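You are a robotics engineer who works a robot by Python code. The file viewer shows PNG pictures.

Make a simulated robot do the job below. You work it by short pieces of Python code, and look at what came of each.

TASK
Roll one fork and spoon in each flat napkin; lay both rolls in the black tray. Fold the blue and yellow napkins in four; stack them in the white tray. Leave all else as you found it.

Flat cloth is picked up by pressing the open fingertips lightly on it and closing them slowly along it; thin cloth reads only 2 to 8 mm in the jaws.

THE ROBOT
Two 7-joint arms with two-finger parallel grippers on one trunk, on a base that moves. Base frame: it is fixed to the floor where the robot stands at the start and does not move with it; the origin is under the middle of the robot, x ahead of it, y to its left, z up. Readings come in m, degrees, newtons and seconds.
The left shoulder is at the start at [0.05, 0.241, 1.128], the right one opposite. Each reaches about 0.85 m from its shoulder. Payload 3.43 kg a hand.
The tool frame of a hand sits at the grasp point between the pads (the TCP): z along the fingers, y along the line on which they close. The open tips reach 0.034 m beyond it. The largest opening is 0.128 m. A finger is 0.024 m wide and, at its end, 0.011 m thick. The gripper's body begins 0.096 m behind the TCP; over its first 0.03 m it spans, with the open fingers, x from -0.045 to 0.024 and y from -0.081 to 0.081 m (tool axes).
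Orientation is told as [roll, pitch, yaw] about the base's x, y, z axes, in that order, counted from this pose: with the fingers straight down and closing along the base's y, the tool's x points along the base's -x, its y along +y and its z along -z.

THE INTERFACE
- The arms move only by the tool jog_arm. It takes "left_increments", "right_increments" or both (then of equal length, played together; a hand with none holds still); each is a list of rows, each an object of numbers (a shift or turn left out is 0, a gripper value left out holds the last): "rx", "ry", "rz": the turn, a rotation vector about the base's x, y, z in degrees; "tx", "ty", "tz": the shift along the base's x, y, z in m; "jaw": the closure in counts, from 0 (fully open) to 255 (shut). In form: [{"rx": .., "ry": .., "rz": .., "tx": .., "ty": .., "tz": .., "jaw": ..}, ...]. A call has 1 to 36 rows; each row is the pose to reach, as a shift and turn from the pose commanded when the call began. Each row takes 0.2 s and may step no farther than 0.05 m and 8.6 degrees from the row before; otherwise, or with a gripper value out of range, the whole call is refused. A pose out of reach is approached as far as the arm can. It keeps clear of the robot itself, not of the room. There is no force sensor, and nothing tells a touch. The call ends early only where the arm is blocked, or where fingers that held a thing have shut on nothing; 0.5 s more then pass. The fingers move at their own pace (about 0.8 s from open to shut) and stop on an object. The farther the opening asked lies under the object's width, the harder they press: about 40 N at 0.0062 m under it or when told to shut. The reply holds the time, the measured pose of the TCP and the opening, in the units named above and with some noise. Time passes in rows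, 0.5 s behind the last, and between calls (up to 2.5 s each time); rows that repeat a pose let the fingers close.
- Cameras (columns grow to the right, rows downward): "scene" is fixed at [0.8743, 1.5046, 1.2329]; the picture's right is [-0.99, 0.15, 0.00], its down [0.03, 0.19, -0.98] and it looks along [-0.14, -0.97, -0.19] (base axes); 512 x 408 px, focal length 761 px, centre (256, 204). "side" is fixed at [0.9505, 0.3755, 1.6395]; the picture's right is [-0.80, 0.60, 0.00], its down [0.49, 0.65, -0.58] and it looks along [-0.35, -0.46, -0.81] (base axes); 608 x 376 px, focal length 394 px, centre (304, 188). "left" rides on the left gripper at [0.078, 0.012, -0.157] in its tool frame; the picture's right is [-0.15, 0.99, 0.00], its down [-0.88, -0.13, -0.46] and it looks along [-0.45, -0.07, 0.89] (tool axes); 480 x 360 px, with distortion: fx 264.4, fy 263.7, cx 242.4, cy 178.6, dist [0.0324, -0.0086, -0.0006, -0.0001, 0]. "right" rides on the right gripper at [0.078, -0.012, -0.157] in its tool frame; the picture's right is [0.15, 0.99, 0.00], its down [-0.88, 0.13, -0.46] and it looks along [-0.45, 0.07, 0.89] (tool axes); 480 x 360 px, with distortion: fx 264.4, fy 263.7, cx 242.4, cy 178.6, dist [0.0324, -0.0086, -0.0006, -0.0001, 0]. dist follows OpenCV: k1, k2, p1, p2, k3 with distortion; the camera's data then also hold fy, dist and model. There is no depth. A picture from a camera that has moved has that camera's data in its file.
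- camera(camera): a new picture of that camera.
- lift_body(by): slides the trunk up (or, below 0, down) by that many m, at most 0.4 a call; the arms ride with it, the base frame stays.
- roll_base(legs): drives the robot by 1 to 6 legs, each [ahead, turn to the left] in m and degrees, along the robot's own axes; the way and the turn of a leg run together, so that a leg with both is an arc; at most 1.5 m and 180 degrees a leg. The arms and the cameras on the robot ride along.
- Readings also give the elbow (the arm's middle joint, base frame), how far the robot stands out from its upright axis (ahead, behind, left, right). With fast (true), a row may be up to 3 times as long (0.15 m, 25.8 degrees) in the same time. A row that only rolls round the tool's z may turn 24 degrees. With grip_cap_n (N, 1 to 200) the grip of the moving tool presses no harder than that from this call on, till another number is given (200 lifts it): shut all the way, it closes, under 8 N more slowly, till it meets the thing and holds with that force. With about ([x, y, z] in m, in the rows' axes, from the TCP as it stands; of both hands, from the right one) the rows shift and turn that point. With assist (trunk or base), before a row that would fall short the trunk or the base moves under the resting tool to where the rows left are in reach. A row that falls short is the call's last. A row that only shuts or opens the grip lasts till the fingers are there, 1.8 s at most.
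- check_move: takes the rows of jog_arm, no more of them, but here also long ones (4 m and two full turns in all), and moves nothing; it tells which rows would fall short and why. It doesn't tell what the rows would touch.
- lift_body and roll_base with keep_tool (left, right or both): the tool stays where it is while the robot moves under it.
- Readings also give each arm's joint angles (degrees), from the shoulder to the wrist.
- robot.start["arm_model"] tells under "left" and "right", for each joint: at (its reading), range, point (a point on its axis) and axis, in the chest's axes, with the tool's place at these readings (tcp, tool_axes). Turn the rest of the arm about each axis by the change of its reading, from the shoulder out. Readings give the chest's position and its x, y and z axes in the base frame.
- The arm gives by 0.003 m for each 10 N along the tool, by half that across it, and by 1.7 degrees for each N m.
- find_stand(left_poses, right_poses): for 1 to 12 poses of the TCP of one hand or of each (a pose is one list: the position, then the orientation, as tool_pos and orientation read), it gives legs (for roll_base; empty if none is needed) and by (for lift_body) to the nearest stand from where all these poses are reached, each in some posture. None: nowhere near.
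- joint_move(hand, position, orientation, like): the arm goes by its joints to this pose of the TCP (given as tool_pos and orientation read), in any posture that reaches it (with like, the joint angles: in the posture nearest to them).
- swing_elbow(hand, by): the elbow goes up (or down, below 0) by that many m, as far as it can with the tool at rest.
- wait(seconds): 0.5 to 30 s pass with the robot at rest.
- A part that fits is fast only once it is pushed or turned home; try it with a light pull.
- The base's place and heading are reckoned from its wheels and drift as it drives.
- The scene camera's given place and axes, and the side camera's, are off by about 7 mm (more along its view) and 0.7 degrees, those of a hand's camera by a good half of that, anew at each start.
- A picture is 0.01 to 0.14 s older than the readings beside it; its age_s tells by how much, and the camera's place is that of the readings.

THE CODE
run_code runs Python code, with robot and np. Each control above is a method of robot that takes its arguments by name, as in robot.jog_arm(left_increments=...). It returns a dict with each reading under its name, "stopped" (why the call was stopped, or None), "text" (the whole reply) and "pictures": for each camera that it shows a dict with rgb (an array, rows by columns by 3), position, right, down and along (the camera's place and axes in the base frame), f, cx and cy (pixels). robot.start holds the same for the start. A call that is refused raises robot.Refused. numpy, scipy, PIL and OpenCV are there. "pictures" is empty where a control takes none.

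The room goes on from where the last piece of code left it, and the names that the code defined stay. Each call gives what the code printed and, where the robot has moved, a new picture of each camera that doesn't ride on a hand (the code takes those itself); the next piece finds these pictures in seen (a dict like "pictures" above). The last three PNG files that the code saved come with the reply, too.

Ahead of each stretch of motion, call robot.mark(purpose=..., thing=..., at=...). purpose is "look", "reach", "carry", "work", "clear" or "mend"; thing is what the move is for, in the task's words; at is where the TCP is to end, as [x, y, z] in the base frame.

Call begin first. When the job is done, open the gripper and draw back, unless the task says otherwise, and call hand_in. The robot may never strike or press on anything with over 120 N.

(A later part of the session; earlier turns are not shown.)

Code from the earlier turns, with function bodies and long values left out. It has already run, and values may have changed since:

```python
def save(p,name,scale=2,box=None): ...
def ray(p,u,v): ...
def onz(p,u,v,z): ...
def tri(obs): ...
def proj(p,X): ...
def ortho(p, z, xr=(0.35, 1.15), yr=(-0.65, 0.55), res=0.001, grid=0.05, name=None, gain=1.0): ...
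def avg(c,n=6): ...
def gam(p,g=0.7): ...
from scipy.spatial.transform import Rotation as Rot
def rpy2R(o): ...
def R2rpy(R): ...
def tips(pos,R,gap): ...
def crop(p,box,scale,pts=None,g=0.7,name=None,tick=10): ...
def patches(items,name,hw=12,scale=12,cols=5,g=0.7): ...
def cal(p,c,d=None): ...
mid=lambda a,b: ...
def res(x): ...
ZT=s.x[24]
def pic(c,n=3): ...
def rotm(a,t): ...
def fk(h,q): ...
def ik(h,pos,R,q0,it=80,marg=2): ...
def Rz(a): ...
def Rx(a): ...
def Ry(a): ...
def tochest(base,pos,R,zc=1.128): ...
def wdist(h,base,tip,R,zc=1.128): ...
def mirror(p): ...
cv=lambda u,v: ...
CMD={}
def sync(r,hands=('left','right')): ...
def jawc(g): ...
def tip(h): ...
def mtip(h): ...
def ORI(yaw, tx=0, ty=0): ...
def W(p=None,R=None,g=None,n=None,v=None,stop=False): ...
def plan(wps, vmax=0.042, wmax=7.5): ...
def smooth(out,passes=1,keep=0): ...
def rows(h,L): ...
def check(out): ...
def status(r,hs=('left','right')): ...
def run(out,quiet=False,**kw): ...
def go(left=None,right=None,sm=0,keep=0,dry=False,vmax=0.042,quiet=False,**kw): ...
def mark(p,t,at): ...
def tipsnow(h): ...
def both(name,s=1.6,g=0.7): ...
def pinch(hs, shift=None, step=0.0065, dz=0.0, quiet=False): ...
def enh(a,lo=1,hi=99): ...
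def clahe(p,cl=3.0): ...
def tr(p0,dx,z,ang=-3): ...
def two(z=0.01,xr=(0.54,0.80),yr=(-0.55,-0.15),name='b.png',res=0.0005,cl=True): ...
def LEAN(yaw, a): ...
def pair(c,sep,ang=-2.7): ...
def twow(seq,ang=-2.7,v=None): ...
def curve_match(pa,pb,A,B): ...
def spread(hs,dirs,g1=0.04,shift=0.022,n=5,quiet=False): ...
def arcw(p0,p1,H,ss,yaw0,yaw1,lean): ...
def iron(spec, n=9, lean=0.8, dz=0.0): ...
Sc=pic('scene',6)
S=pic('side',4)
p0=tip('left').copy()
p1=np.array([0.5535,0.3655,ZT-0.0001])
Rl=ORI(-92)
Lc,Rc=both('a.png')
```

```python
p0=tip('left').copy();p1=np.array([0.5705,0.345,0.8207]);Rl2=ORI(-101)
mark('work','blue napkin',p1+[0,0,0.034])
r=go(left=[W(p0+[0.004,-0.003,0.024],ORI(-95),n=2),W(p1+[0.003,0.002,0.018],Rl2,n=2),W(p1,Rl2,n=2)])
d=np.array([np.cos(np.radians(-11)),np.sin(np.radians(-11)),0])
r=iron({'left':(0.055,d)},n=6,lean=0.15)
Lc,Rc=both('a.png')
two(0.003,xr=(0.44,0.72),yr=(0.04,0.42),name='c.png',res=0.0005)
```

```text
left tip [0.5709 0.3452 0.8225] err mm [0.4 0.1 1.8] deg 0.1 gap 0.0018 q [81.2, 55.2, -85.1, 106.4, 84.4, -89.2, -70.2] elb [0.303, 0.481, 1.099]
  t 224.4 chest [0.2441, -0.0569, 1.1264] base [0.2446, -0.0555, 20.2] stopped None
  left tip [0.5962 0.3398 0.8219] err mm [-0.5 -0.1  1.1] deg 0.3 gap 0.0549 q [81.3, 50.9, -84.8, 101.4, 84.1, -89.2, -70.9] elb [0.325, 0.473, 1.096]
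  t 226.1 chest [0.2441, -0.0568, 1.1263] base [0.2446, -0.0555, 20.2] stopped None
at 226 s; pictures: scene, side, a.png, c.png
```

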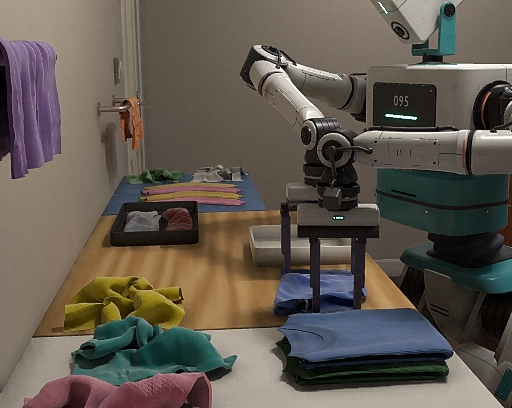

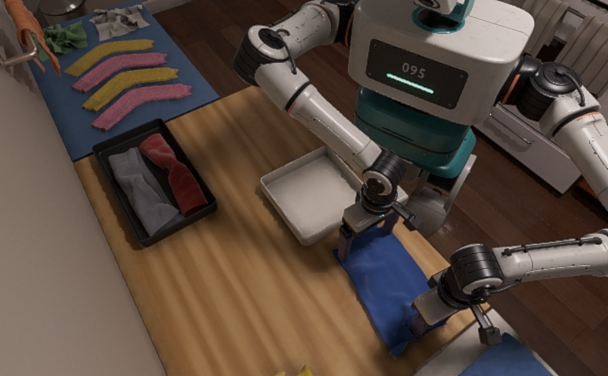

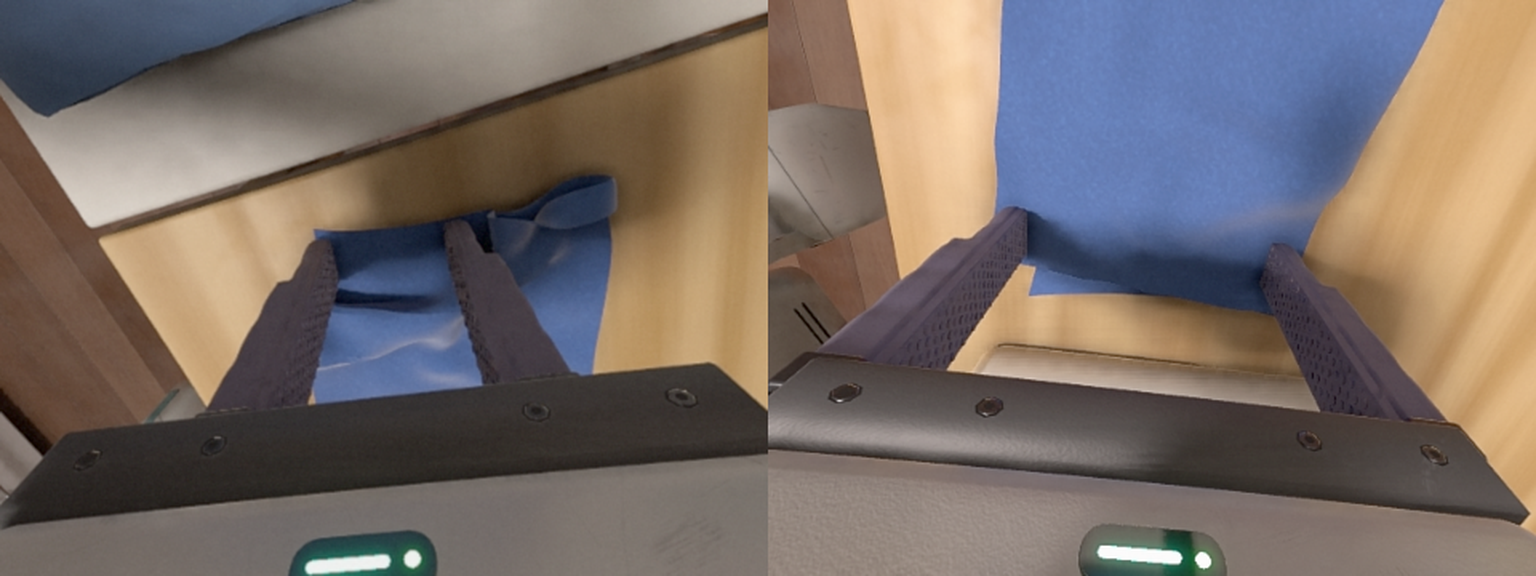

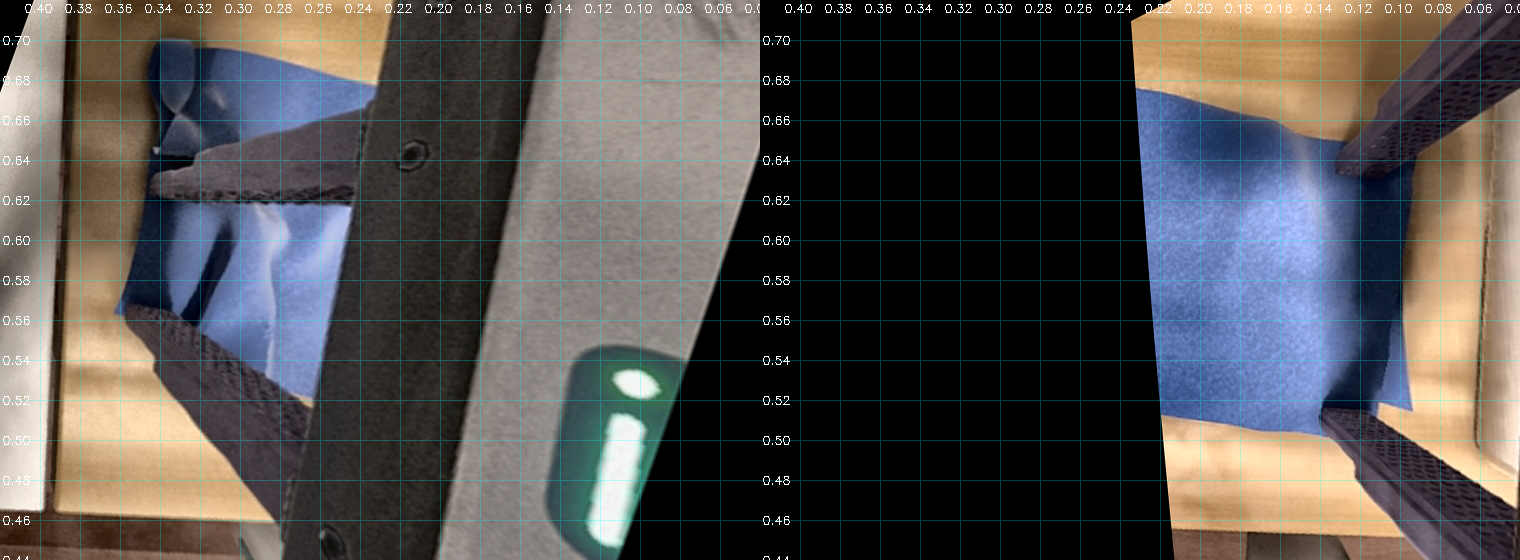

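```python
Lc=pic('left',8);Sc=pic('scene',6);S=pic('side',6)
crop(clahe(Lc),(170,90,400,255),5.5,name='a.png',g=0.75)
crop(Sc,(265,255,405,325),9,name='b.png',g=0.7)
crop(S,(325,215,480,365),7,name='c.png',g=0.55)
```

```text
at 226 s; pictures: a.png, b.png, c.png
```

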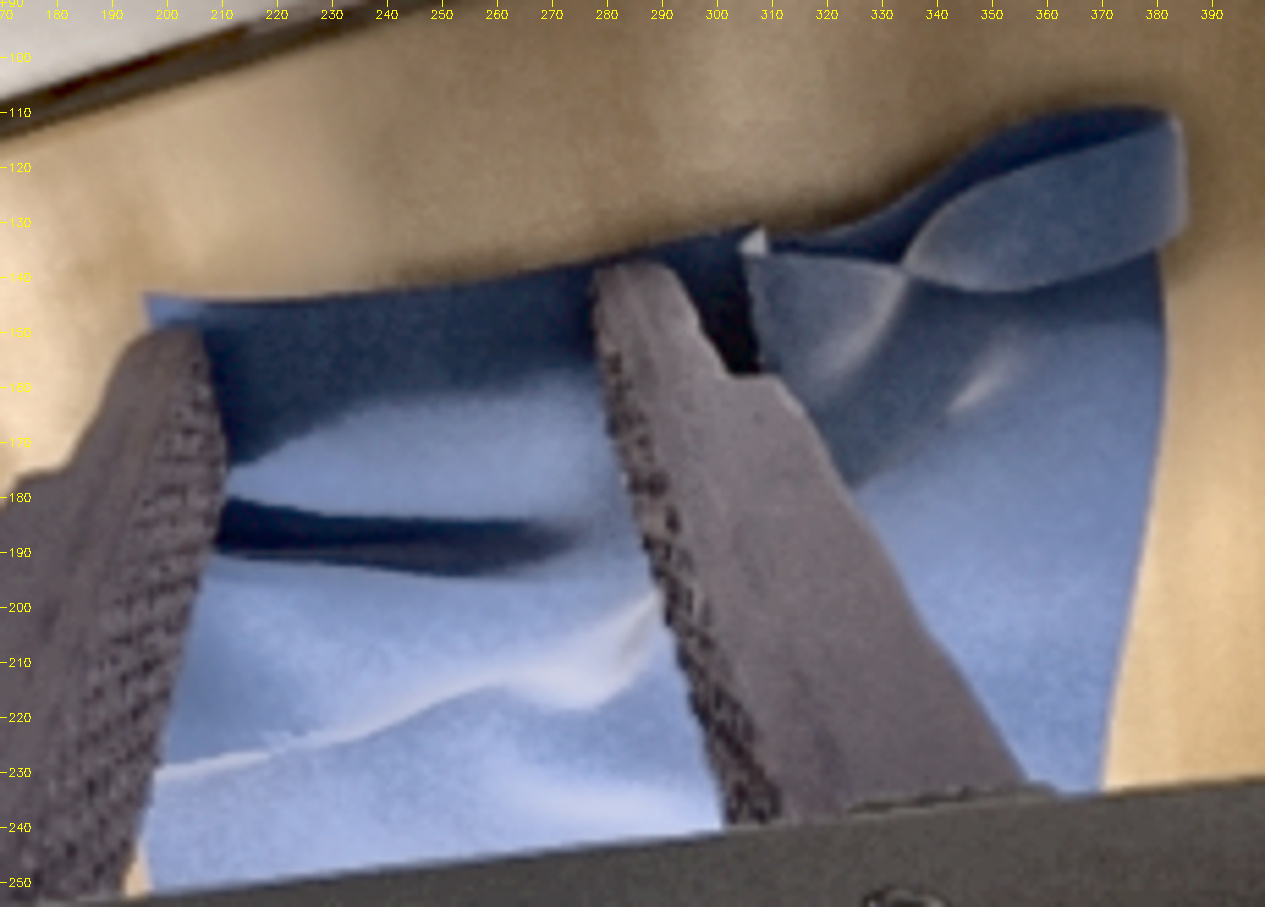

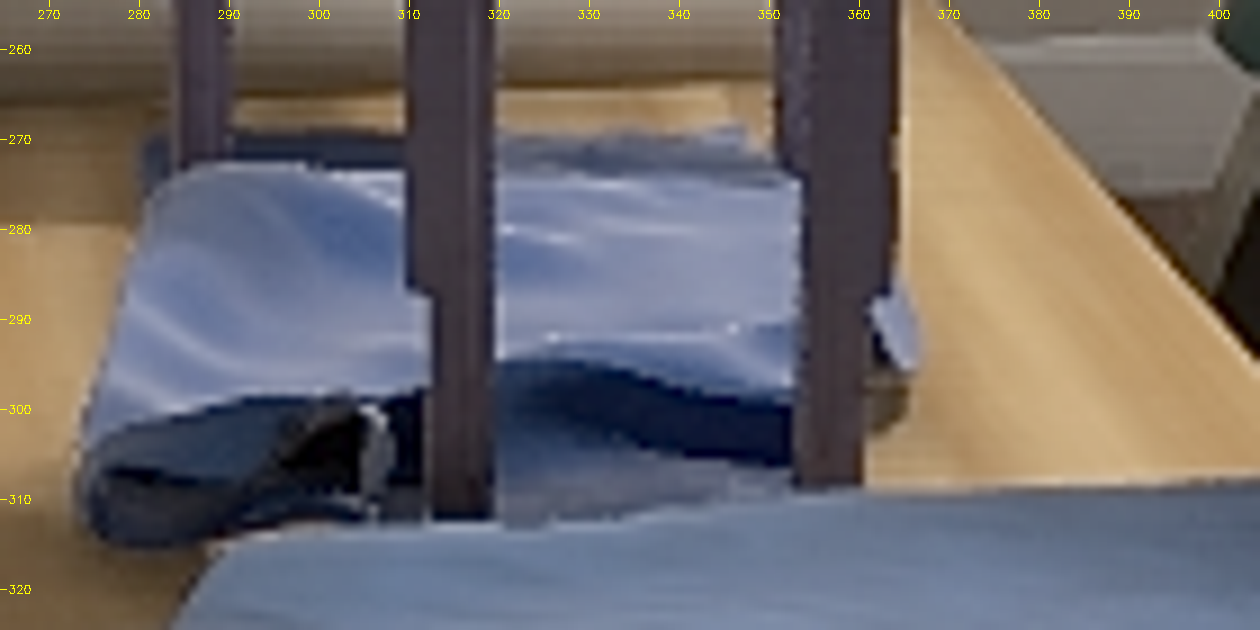

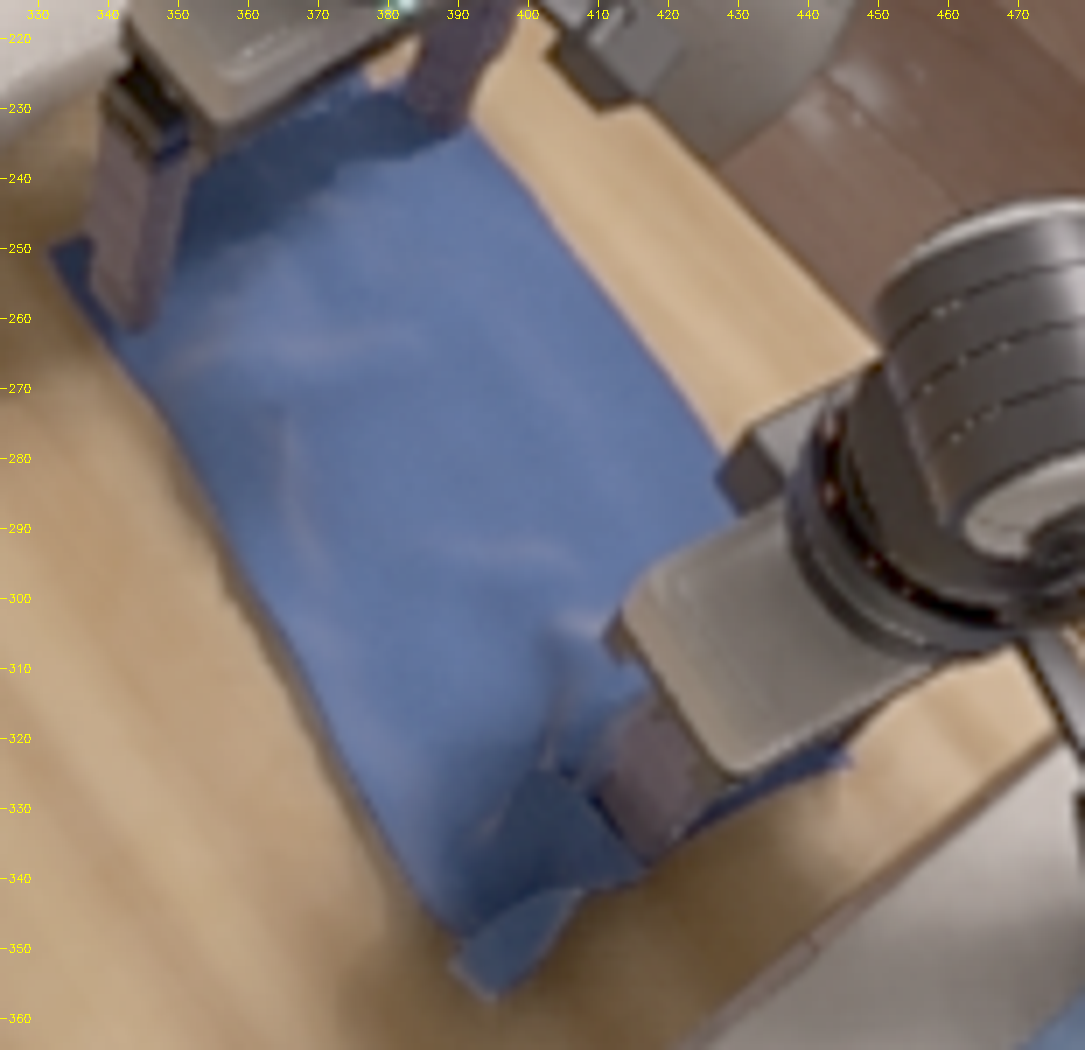

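```python
mark('work','blue napkin',tip('left')+d*0.034+[0,0,0.034])
r=iron({'left':(0.124,d)},n=7,lean=0.25)
Lc,Rc=both('a.png')
two(0.003,xr=(0.46,0.74),yr=(0.04,0.42),name='c.png',res=0.0005)
Sc=pic('scene',6);crop(Sc,(260,255,400,325),9,name='b.png',g=0.7);
```

```text
left tip [0.6302 0.3335 0.8214] err mm [-0.5  0.2  0.4] deg 0.3 gap 0.1239 q [82.6, 45.1, -86.1, 93.8, 84.6, -88.3, -72.5] elb [0.354, 0.46, 1.098]
  t 228.1 chest [0.2442, -0.0568, 1.1268] base [0.2446, -0.0555, 20.2] stopped None
at 228 s; pictures: scene, side, a.png, c.png, b.png
```

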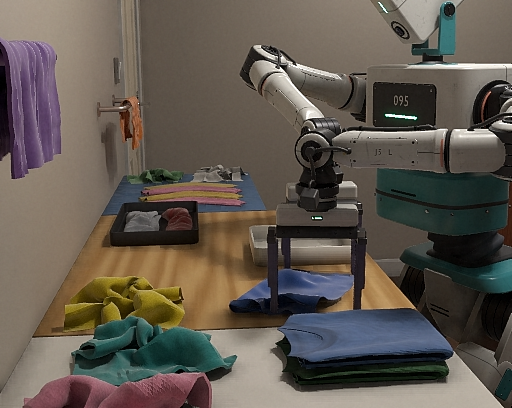

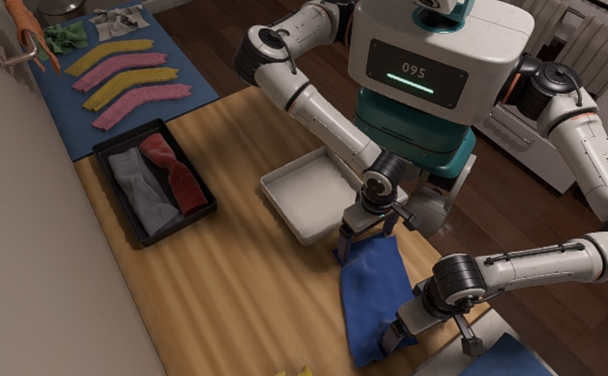

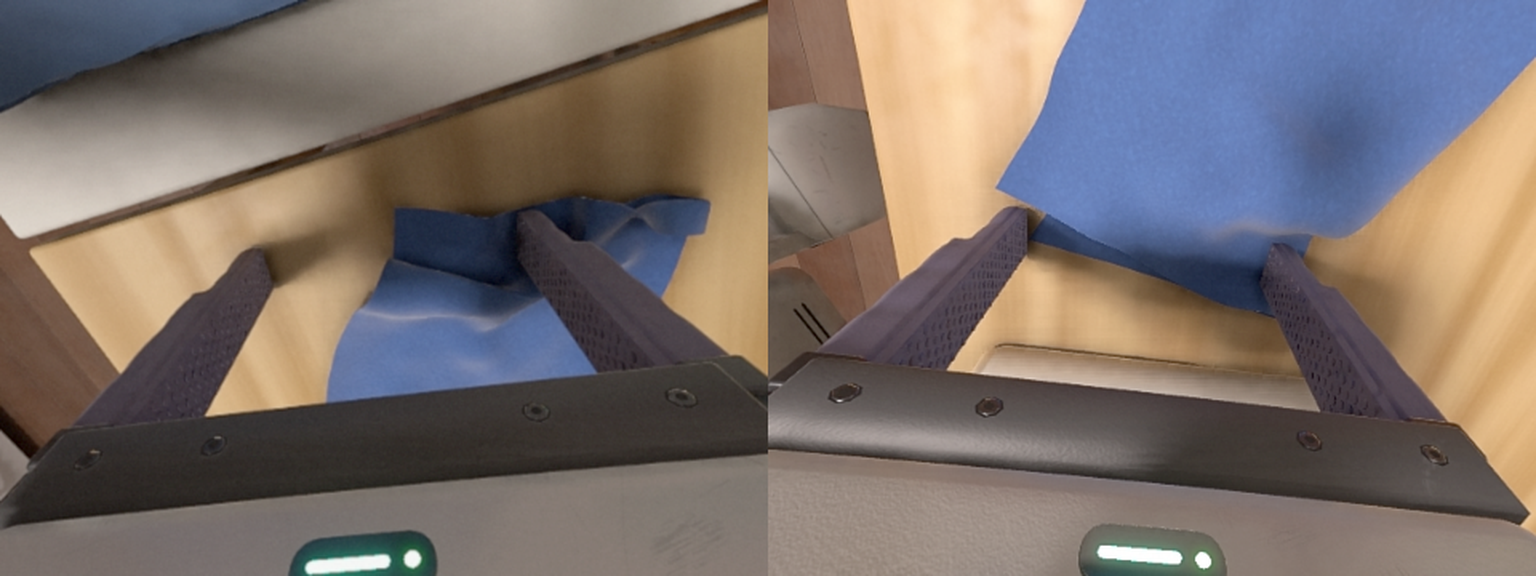

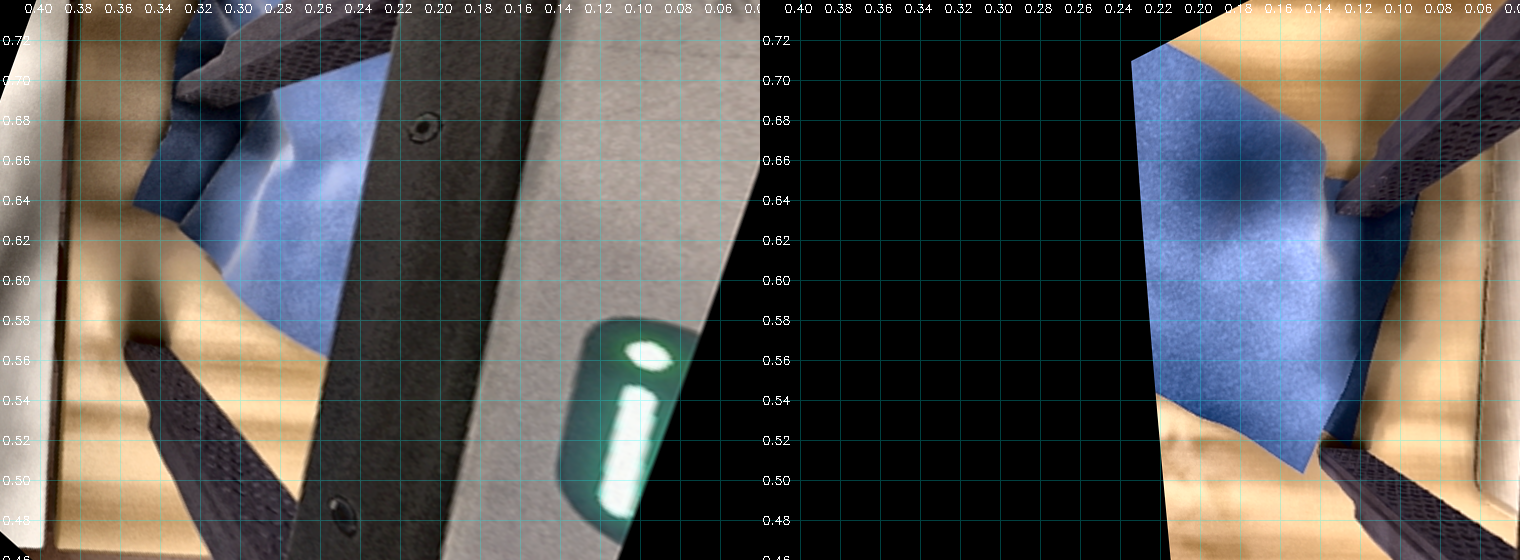

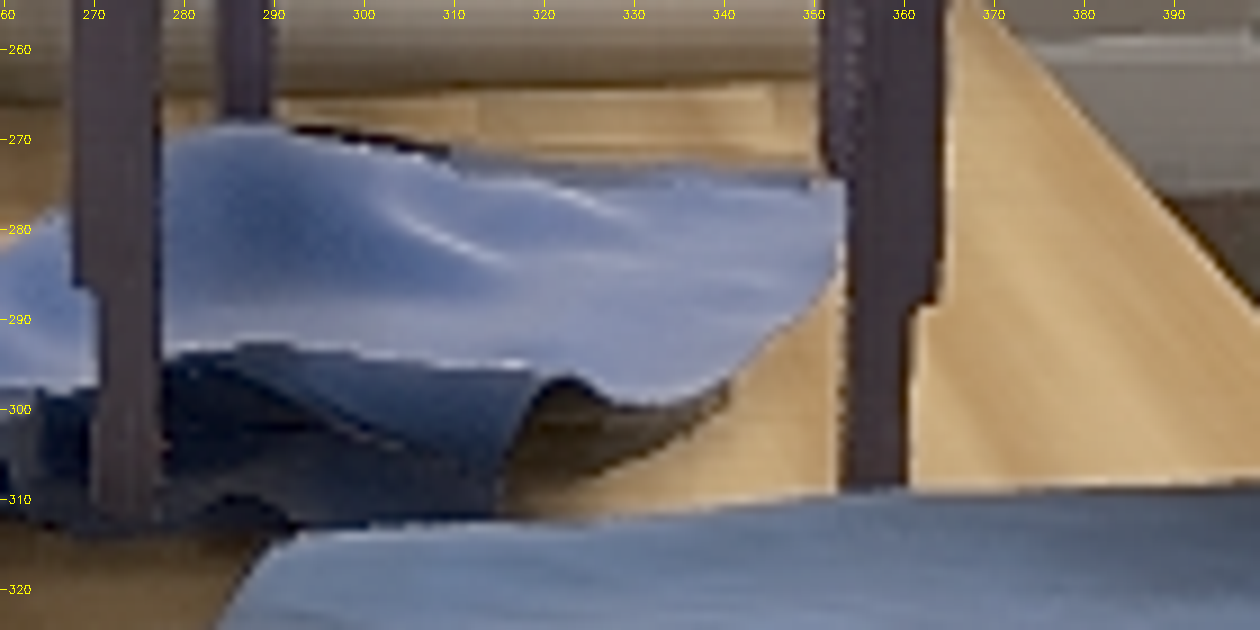

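```python
pl=tip('left').copy();pr=tip('right').copy()
hl=np.array([0.668,0.330,ZT+0.07]);hr=np.array([0.525,0.178,ZT+0.07])
wl=[W(pl+[0,0,0.035],ORI(-101),g=0.124,n=2),W(hl+[-0.01,0,-0.01],ORI(-107),g=0.08,n=3),W(hl,ORI(-112),g=0.05,n=3)]
wr=[W(pr+[0,0,0.035],ORI(-92),g=0.118,n=2),W([0.55,0.15,ZT+0.062],ORI(-60),g=0.08,n=3),W(hr,ORI(-27),g=0.048,n=3)]
r=go(left=wl,right=wr,dry=True);print(r['text'][:300])
mark('mend','blue napkin',hl+[0,0,0.034])
r=go(left=wl,right=wr,sm=1)
Lc,Rc=both('a.png')
two(0.003,xr=(0.46,0.80),yr=(0.04,0.42),name='c.png',res=0.0005)
S=pic('side',6);crop(S,(315,215,480,376),6.5,name='b.png',g=0.55);
```

```text
check (12 rows): every row is in reach
every row is in reach
  left tip [0.6678 0.3296 0.8891] err mm [-0.3 -0.3 -0.3] deg 0.2 gap 0.0498 q [89.0, 37.7, -82.6, 83.4, 88.5, -96.5, -86.8] elb [0.389, 0.439, 1.125]
  right tip [0.5246 0.1783 0.8894] err mm [-0.5  0.3 -0. ] deg 0.1 gap 0.0486 q [106.3, -9.1, -99.3, 87.1, -73.1, 79.4, -39.4] elb [0.625, -0.101, 1.209]
  t 230.9 chest [0.2443, -0.0567, 1.1268] base [0.2446, -0.0555, 20.2] stopped None
at 231 s; pictures: scene, side, a.png, c.png, b.png
```

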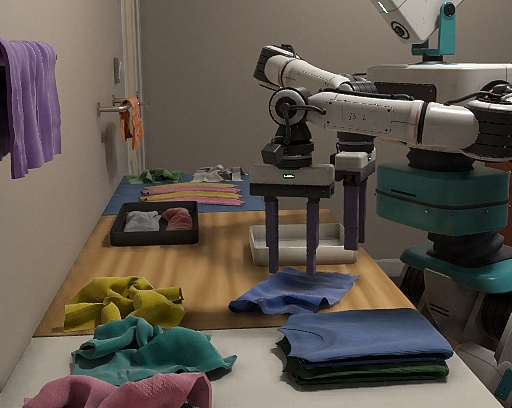

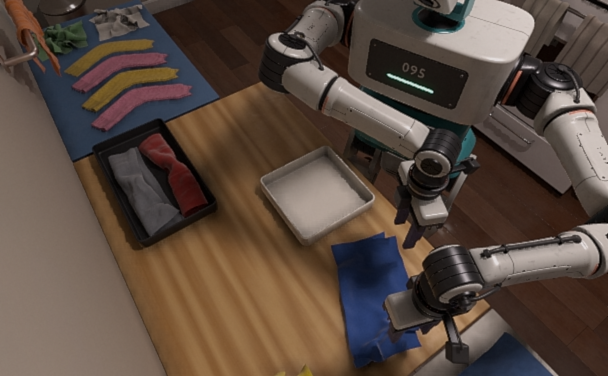

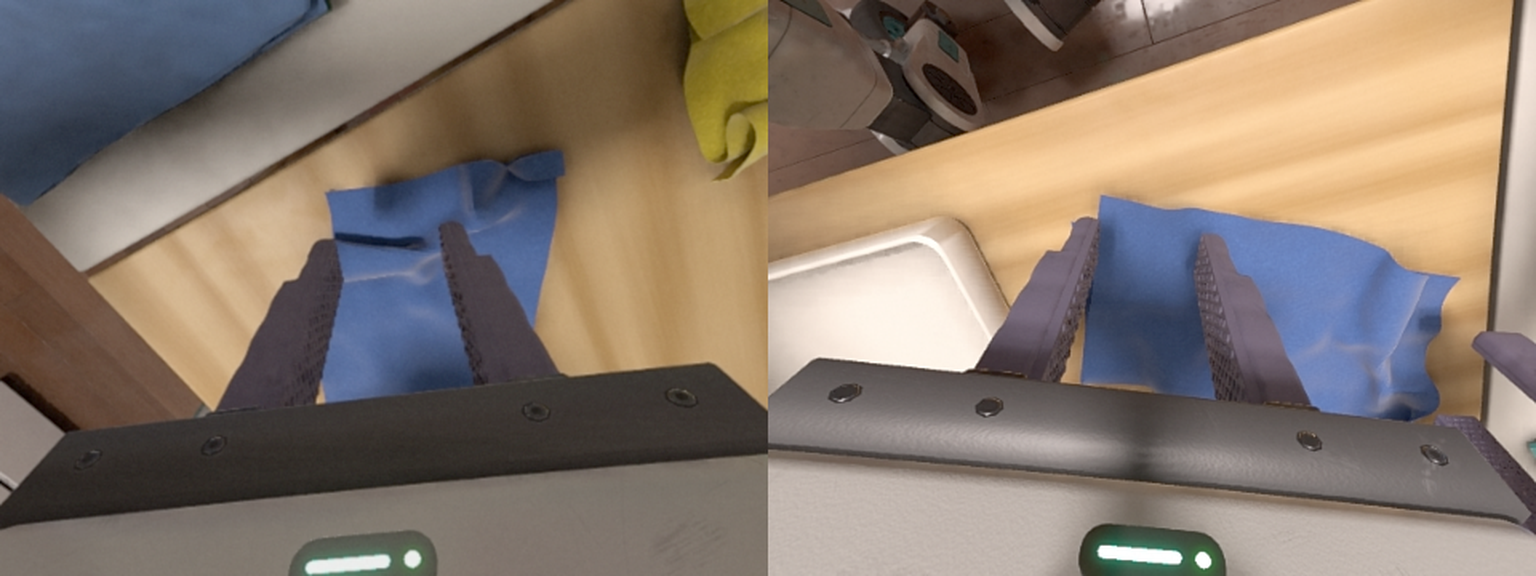

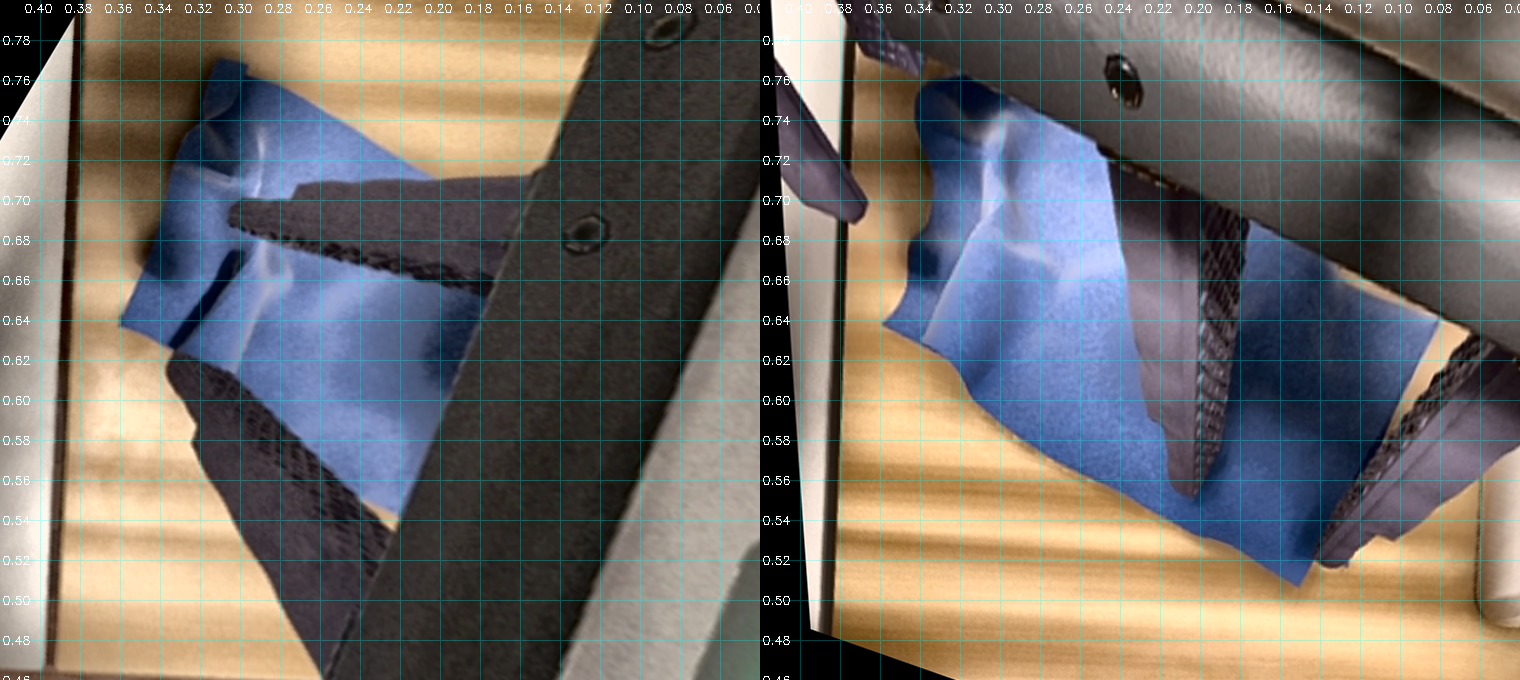

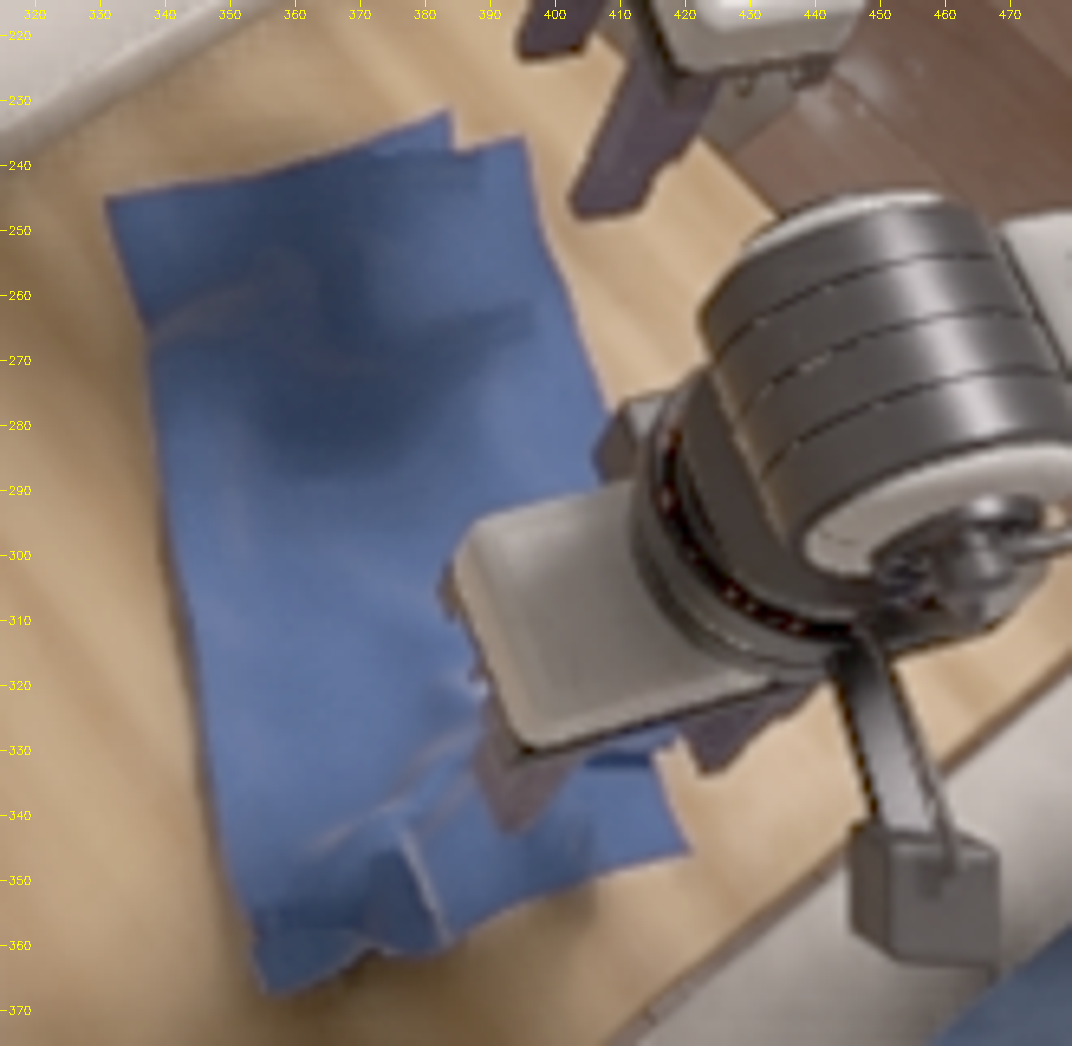

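```python
Sc=pic('scene',10);Lc=pic('left',8);Rc=pic('right',8);S=pic('side',8)
crop(Sc,(222,255,372,325),9,name='a.png',g=0.55)
crop(clahe(Lc),(190,80,370,200),7,name='b.png',g=0.75)
print('bottom R',onz(S,383.5,231.8,ZT+0.001),'top R',onz(S,395,235.5,ZT+0.002),'crease R',onz(S,331,245,ZT+0.003),'top L',onz(S,420.5,345.5,ZT+0.002))
print(proj(Sc,[[0.638,0.359,ZT],[0.664,0.352,ZT],[0.69,0.337,ZT],[0.77,0.31,ZT]]))
```

```text
bottom R [0.5173 0.1258 0.8204] top R [0.5032 0.1496 0.8214] crease R [0.6392 0.0788 0.8224] top L [0.6385 0.3568 0.8214]
[[314.295  317.6829]
 [297.5595 317.1314]
 [280.1092 314.9483]
 [229.4863 312.2168]]
at 231 s; pictures: a.png, b.png
```

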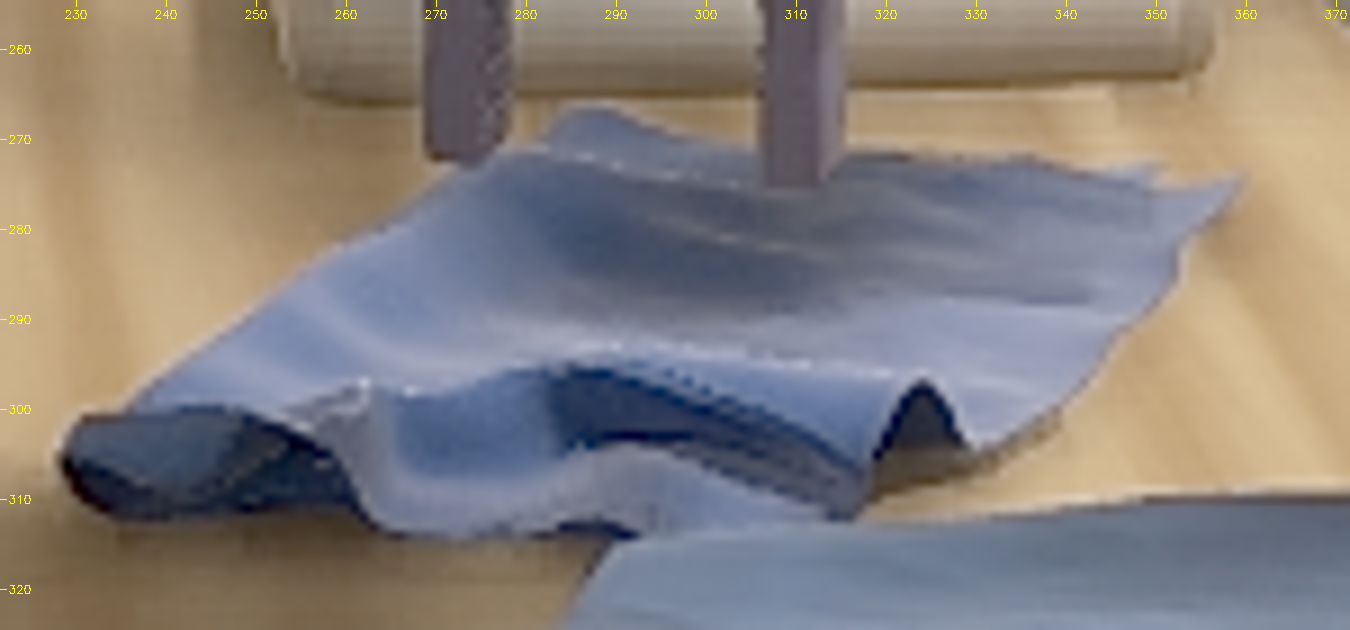

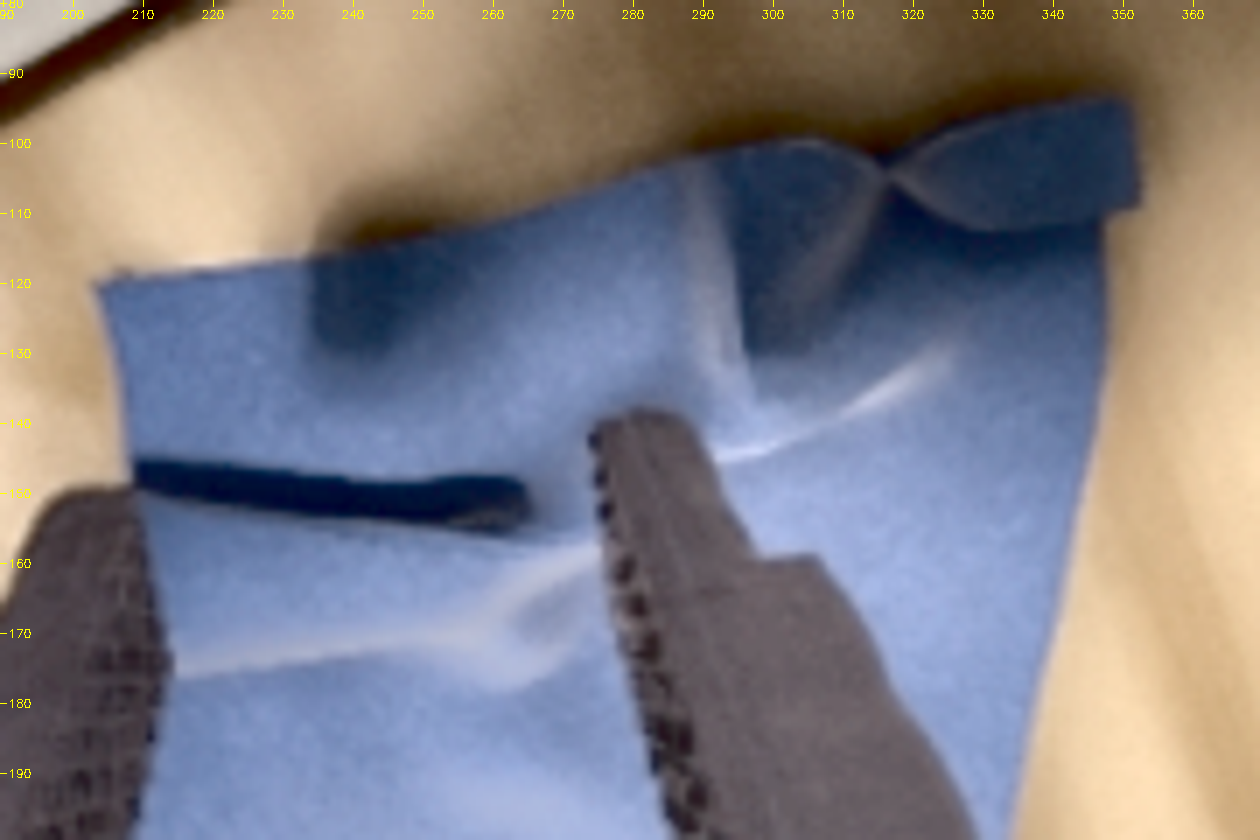

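```python
AN=-30;e=np.array([np.cos(np.radians(AN)),np.sin(np.radians(AN)),0]);f=np.array([-e[1],e[0],0])
def EF(a,b,z): return e*a+f*b+np.array([0,0,ZT+z])
def toef(P): P=np.array(P);return np.round([P@e,P@f,P[2]-ZT],4)
print('foot1',toef(onz(Lc,208.3,145,ZT+0.002)),'foot2',toef(onz(Lc,214,175,ZT+0.003)),'corner',toef(onz(Lc,203,119.5,ZT+0.001)))
crop(clahe(Rc),(190,105,450,270),5,name='a.png',g=0.75)
for u,v in [(324,297),(330,304),(318,310)]:
    print([toef(onz(Sc,u,v,ZT+z)) for z in (0.002,0.01,0.02,0.025)])
def LO(yaw,a,b=0):
    # body leans toward +f by a, toward +e by b
    v=np.radians(-a)*e+np.radians(b)*f
    return Rot.from_rotvec(v).as_matrix()@ORI(yaw)
print(LO(AN,8)[:,2],f)
```

```text
foot1 [0.3749 0.6047 0.002 ] foot2 [0.3789 0.5704 0.003 ] corner [0.3713 0.6311 0.001 ]
[array([0.3885, 0.5285, 0.002 ]), array([0.3812, 0.552 , 0.01  ]), array([0.372 , 0.5814, 0.02  ]), array([0.3675, 0.5961, 0.025 ])]
[array([0.3677, 0.5611, 0.002 ]), array([0.3608, 0.584 , 0.01  ]), array([0.3522, 0.6126, 0.02  ]), array([0.3479, 0.6269, 0.025 ])]
[array([0.3772, 0.5975, 0.002 ]), array([0.3701, 0.6197, 0.01  ]), array([0.3612, 0.6475, 0.02  ]), array([0.3568, 0.6613, 0.025 ])]
[-0.0696 -0.1205 -0.9903] [0.5   0.866 0.   ]
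at 231 s; pictures: a.png
```

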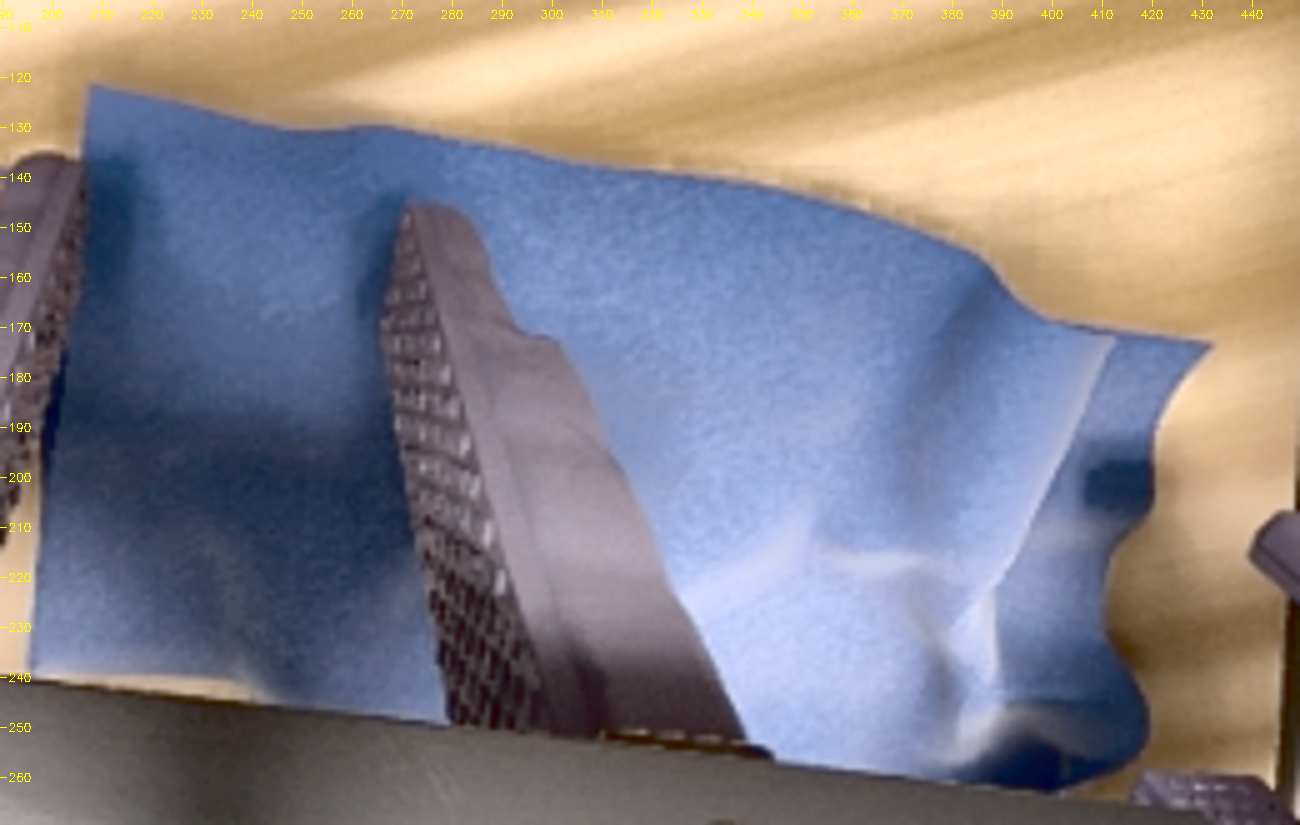

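```python
def pinch2(spec,step=0.0065,dry=False):
    # spec {hand:(shift,R_end)}: close slowly along the cloth, turning about the fingertips to R_end
    out={};g0=max(0.128*(1-CMD[h]['jaw']/255) for h in spec);n=int(np.ceil((g0-0.012)/step))
    for h,(sh,Re) in spec.items():
        gs=0.128*(1-CMD[h]['jaw']/255);gl=list(np.linspace(gs,0.013,n+1)[1:])+[0,0,0]
        fr=[0]+[min(1,(gs-max(g,0.004))/(gs-0.004)) for g in gl[:-1]];t0=tip(h);Ra=CMD[h]['R']
        rv=np.zeros(3) if Re is None else Rot.from_matrix(Re@Ra.T).as_rotvec();out[h]=[]
        for g,s in zip(gl,fr):
            R=Rot.from_rotvec(rv*s*s).as_matrix()@Ra
            out[h].append((t0+np.array(sh)*s-R[:,2]*0.034,R,jawc(g)))
    return check(out) if dry else run(out)
gl_=EF(0.378,0.587,0.0);gr_=EF(0.372,0.4175,0.0)
wl=[W(EF(0.392,0.605,0.062),ORI(-70),g=0.042,n=3),W(EF(0.378,0.588,0.04),ORI(AN),g=0.038,n=3),W(gl_+[0,0,0.01],ORI(AN),n=2),W(gl_,ORI(AN),n=2)]
wr=[W(EF(0.368,0.417,0.055),ORI(-29),g=0.046,n=3),W(gr_+[0,0,0.035],ORI(AN),g=0.045,n=3),W(gr_+[0,0,0.01],ORI(AN),n=2),W(gr_,ORI(AN),n=2)]
r=go(left=wl,right=wr,dry=True);assert 'every row' in r['text'],r['text']
mark('mend','blue napkin',gl_+[0,0,0.034])
r=go(left=wl,right=wr)
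sp={'left':(-0.008*f,LO(AN,1.8)),'right':(0.015*f,LO(AN,-1.8))}
r=pinch2(sp,dry=True);print(r['text'][:300])
if 'every row' in r['text']: r=pinch2(sp)
Lc,Rc=both('a.png')
```

```text
check (16 rows): every row is in reach
  left tip [0.621  0.3196 0.8212] err mm [0.  0.3 1.8] deg 0.2 gap 0.0384 q [82.0, 45.0, -85.2, 96.8, 84.3, -89.6, 1.2] elb [0.354, 0.459, 1.094]
  right tip [0.5306 0.1754 0.8211] err mm [-0.4 -0.1  1.7] deg 0.3 gap 0.0456 q [101.0, -10.0, -106.5, 87.1, -77.8, 72.6, -36.3] elb [0.629, -0.095, 1.177]
  t 234.5 chest [0.2439, -0.0571, 1.1249] base [0.2446, -0.0555, 20.2] stopped None
check (9 rows): every row is in reach
every row is in reach
  left tip [0.6182 0.3133 0.8235] err mm [1.  0.7 4.1] deg 0.7 gap 0.0066 q [81.8, 45.0, -84.6, 97.0, 85.5, -89.9, 1.6] elb [0.354, 0.459, 1.093]
  right tip [0.538  0.1889 0.8212] err mm [-0.4  0.5  1.8] deg 0.2 gap 0.0024 q [100.8, -10.9, -106.5, 84.9, -78.6, 71.9, -37.1] elb [0.626, -0.091, 1.175]
  t 237.1 chest [0.2438, -0.0571, 1.1247] base [0.2446, -0.0555, 20.2] stopped None
at 237 s; pictures: scene, side, a.png
```

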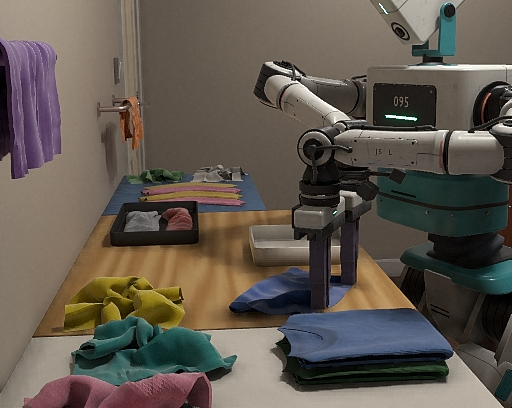

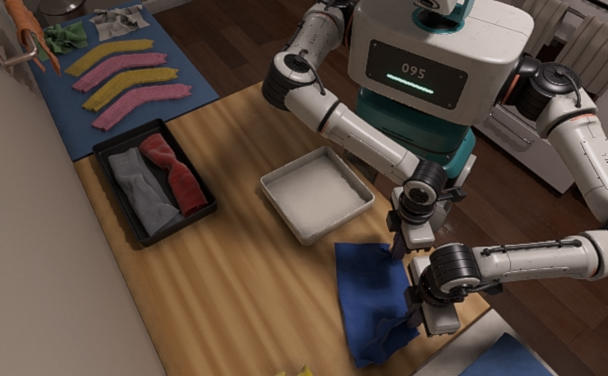

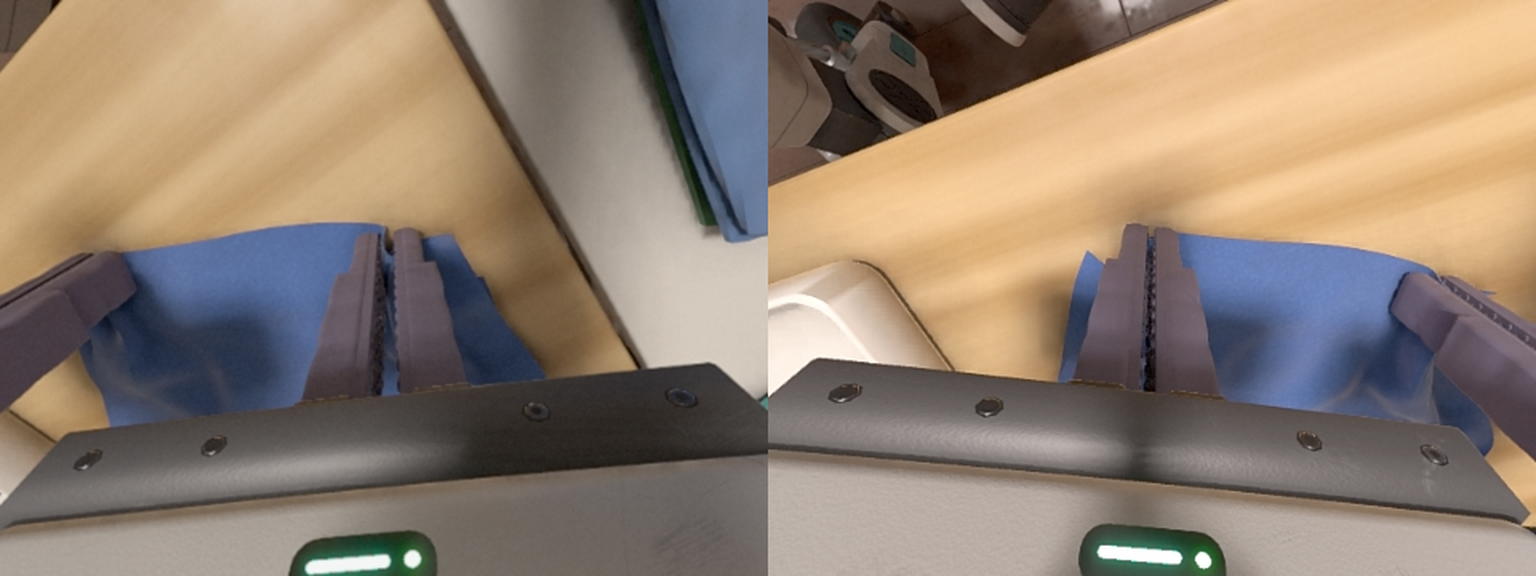

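```python
def efw(seq,v=None):
    # seq of (e,z,f_left,f_right,lean_e,lean_out)
    wl=[W(EF(a+0.004,fl,z),LO(AN,lo,le),v=v) for a,z,fl,fr,le,lo in seq];wr=[W(EF(a,fr,z),LO(AN,-lo,le),v=v) for a,z,fl,fr,le,lo in seq]
    return wl,wr
wl,wr=efw([(0.378,0.022,0.579,0.4325,0,3),(0.392,0.055,0.578,0.4325,0,4)],v=0.02)
mark('mend','blue napkin',wl[-1]['p']+[0,0,0.034])
r=go(left=wl,right=wr)
Lc,Rc=both('a.png')
Sc=pic('scene',6);crop(Sc,(215,225,385,325),8,name='b.png',g=0.55)
S=pic('side',6);crop(S,(315,215,480,376),6.5,name='c.png',g=0.55);
```

```text
left tip [0.6322 0.3022 0.8749] err mm [ 0.4 -0.4  0.4] deg 0.2 gap 0.0021 q [86.8, 41.1, -82.3, 91.5, 91.8, -95.9, 0.3] elb [0.374, 0.449, 1.116]
  right tip [0.5556 0.1786 0.8747] err mm [-0.  -0.   0.2] deg 0.2 gap 0.0024 q [105.8, -5.3, -102.2, 89.5, -76.7, 74.4, -37.8] elb [0.636, -0.1179, 1.206]
  t 238.4 chest [0.2444, -0.0566, 1.1267] base [0.2446, -0.0555, 20.2] stopped None
at 238 s; pictures: scene, side, a.png, b.png, c.png
```

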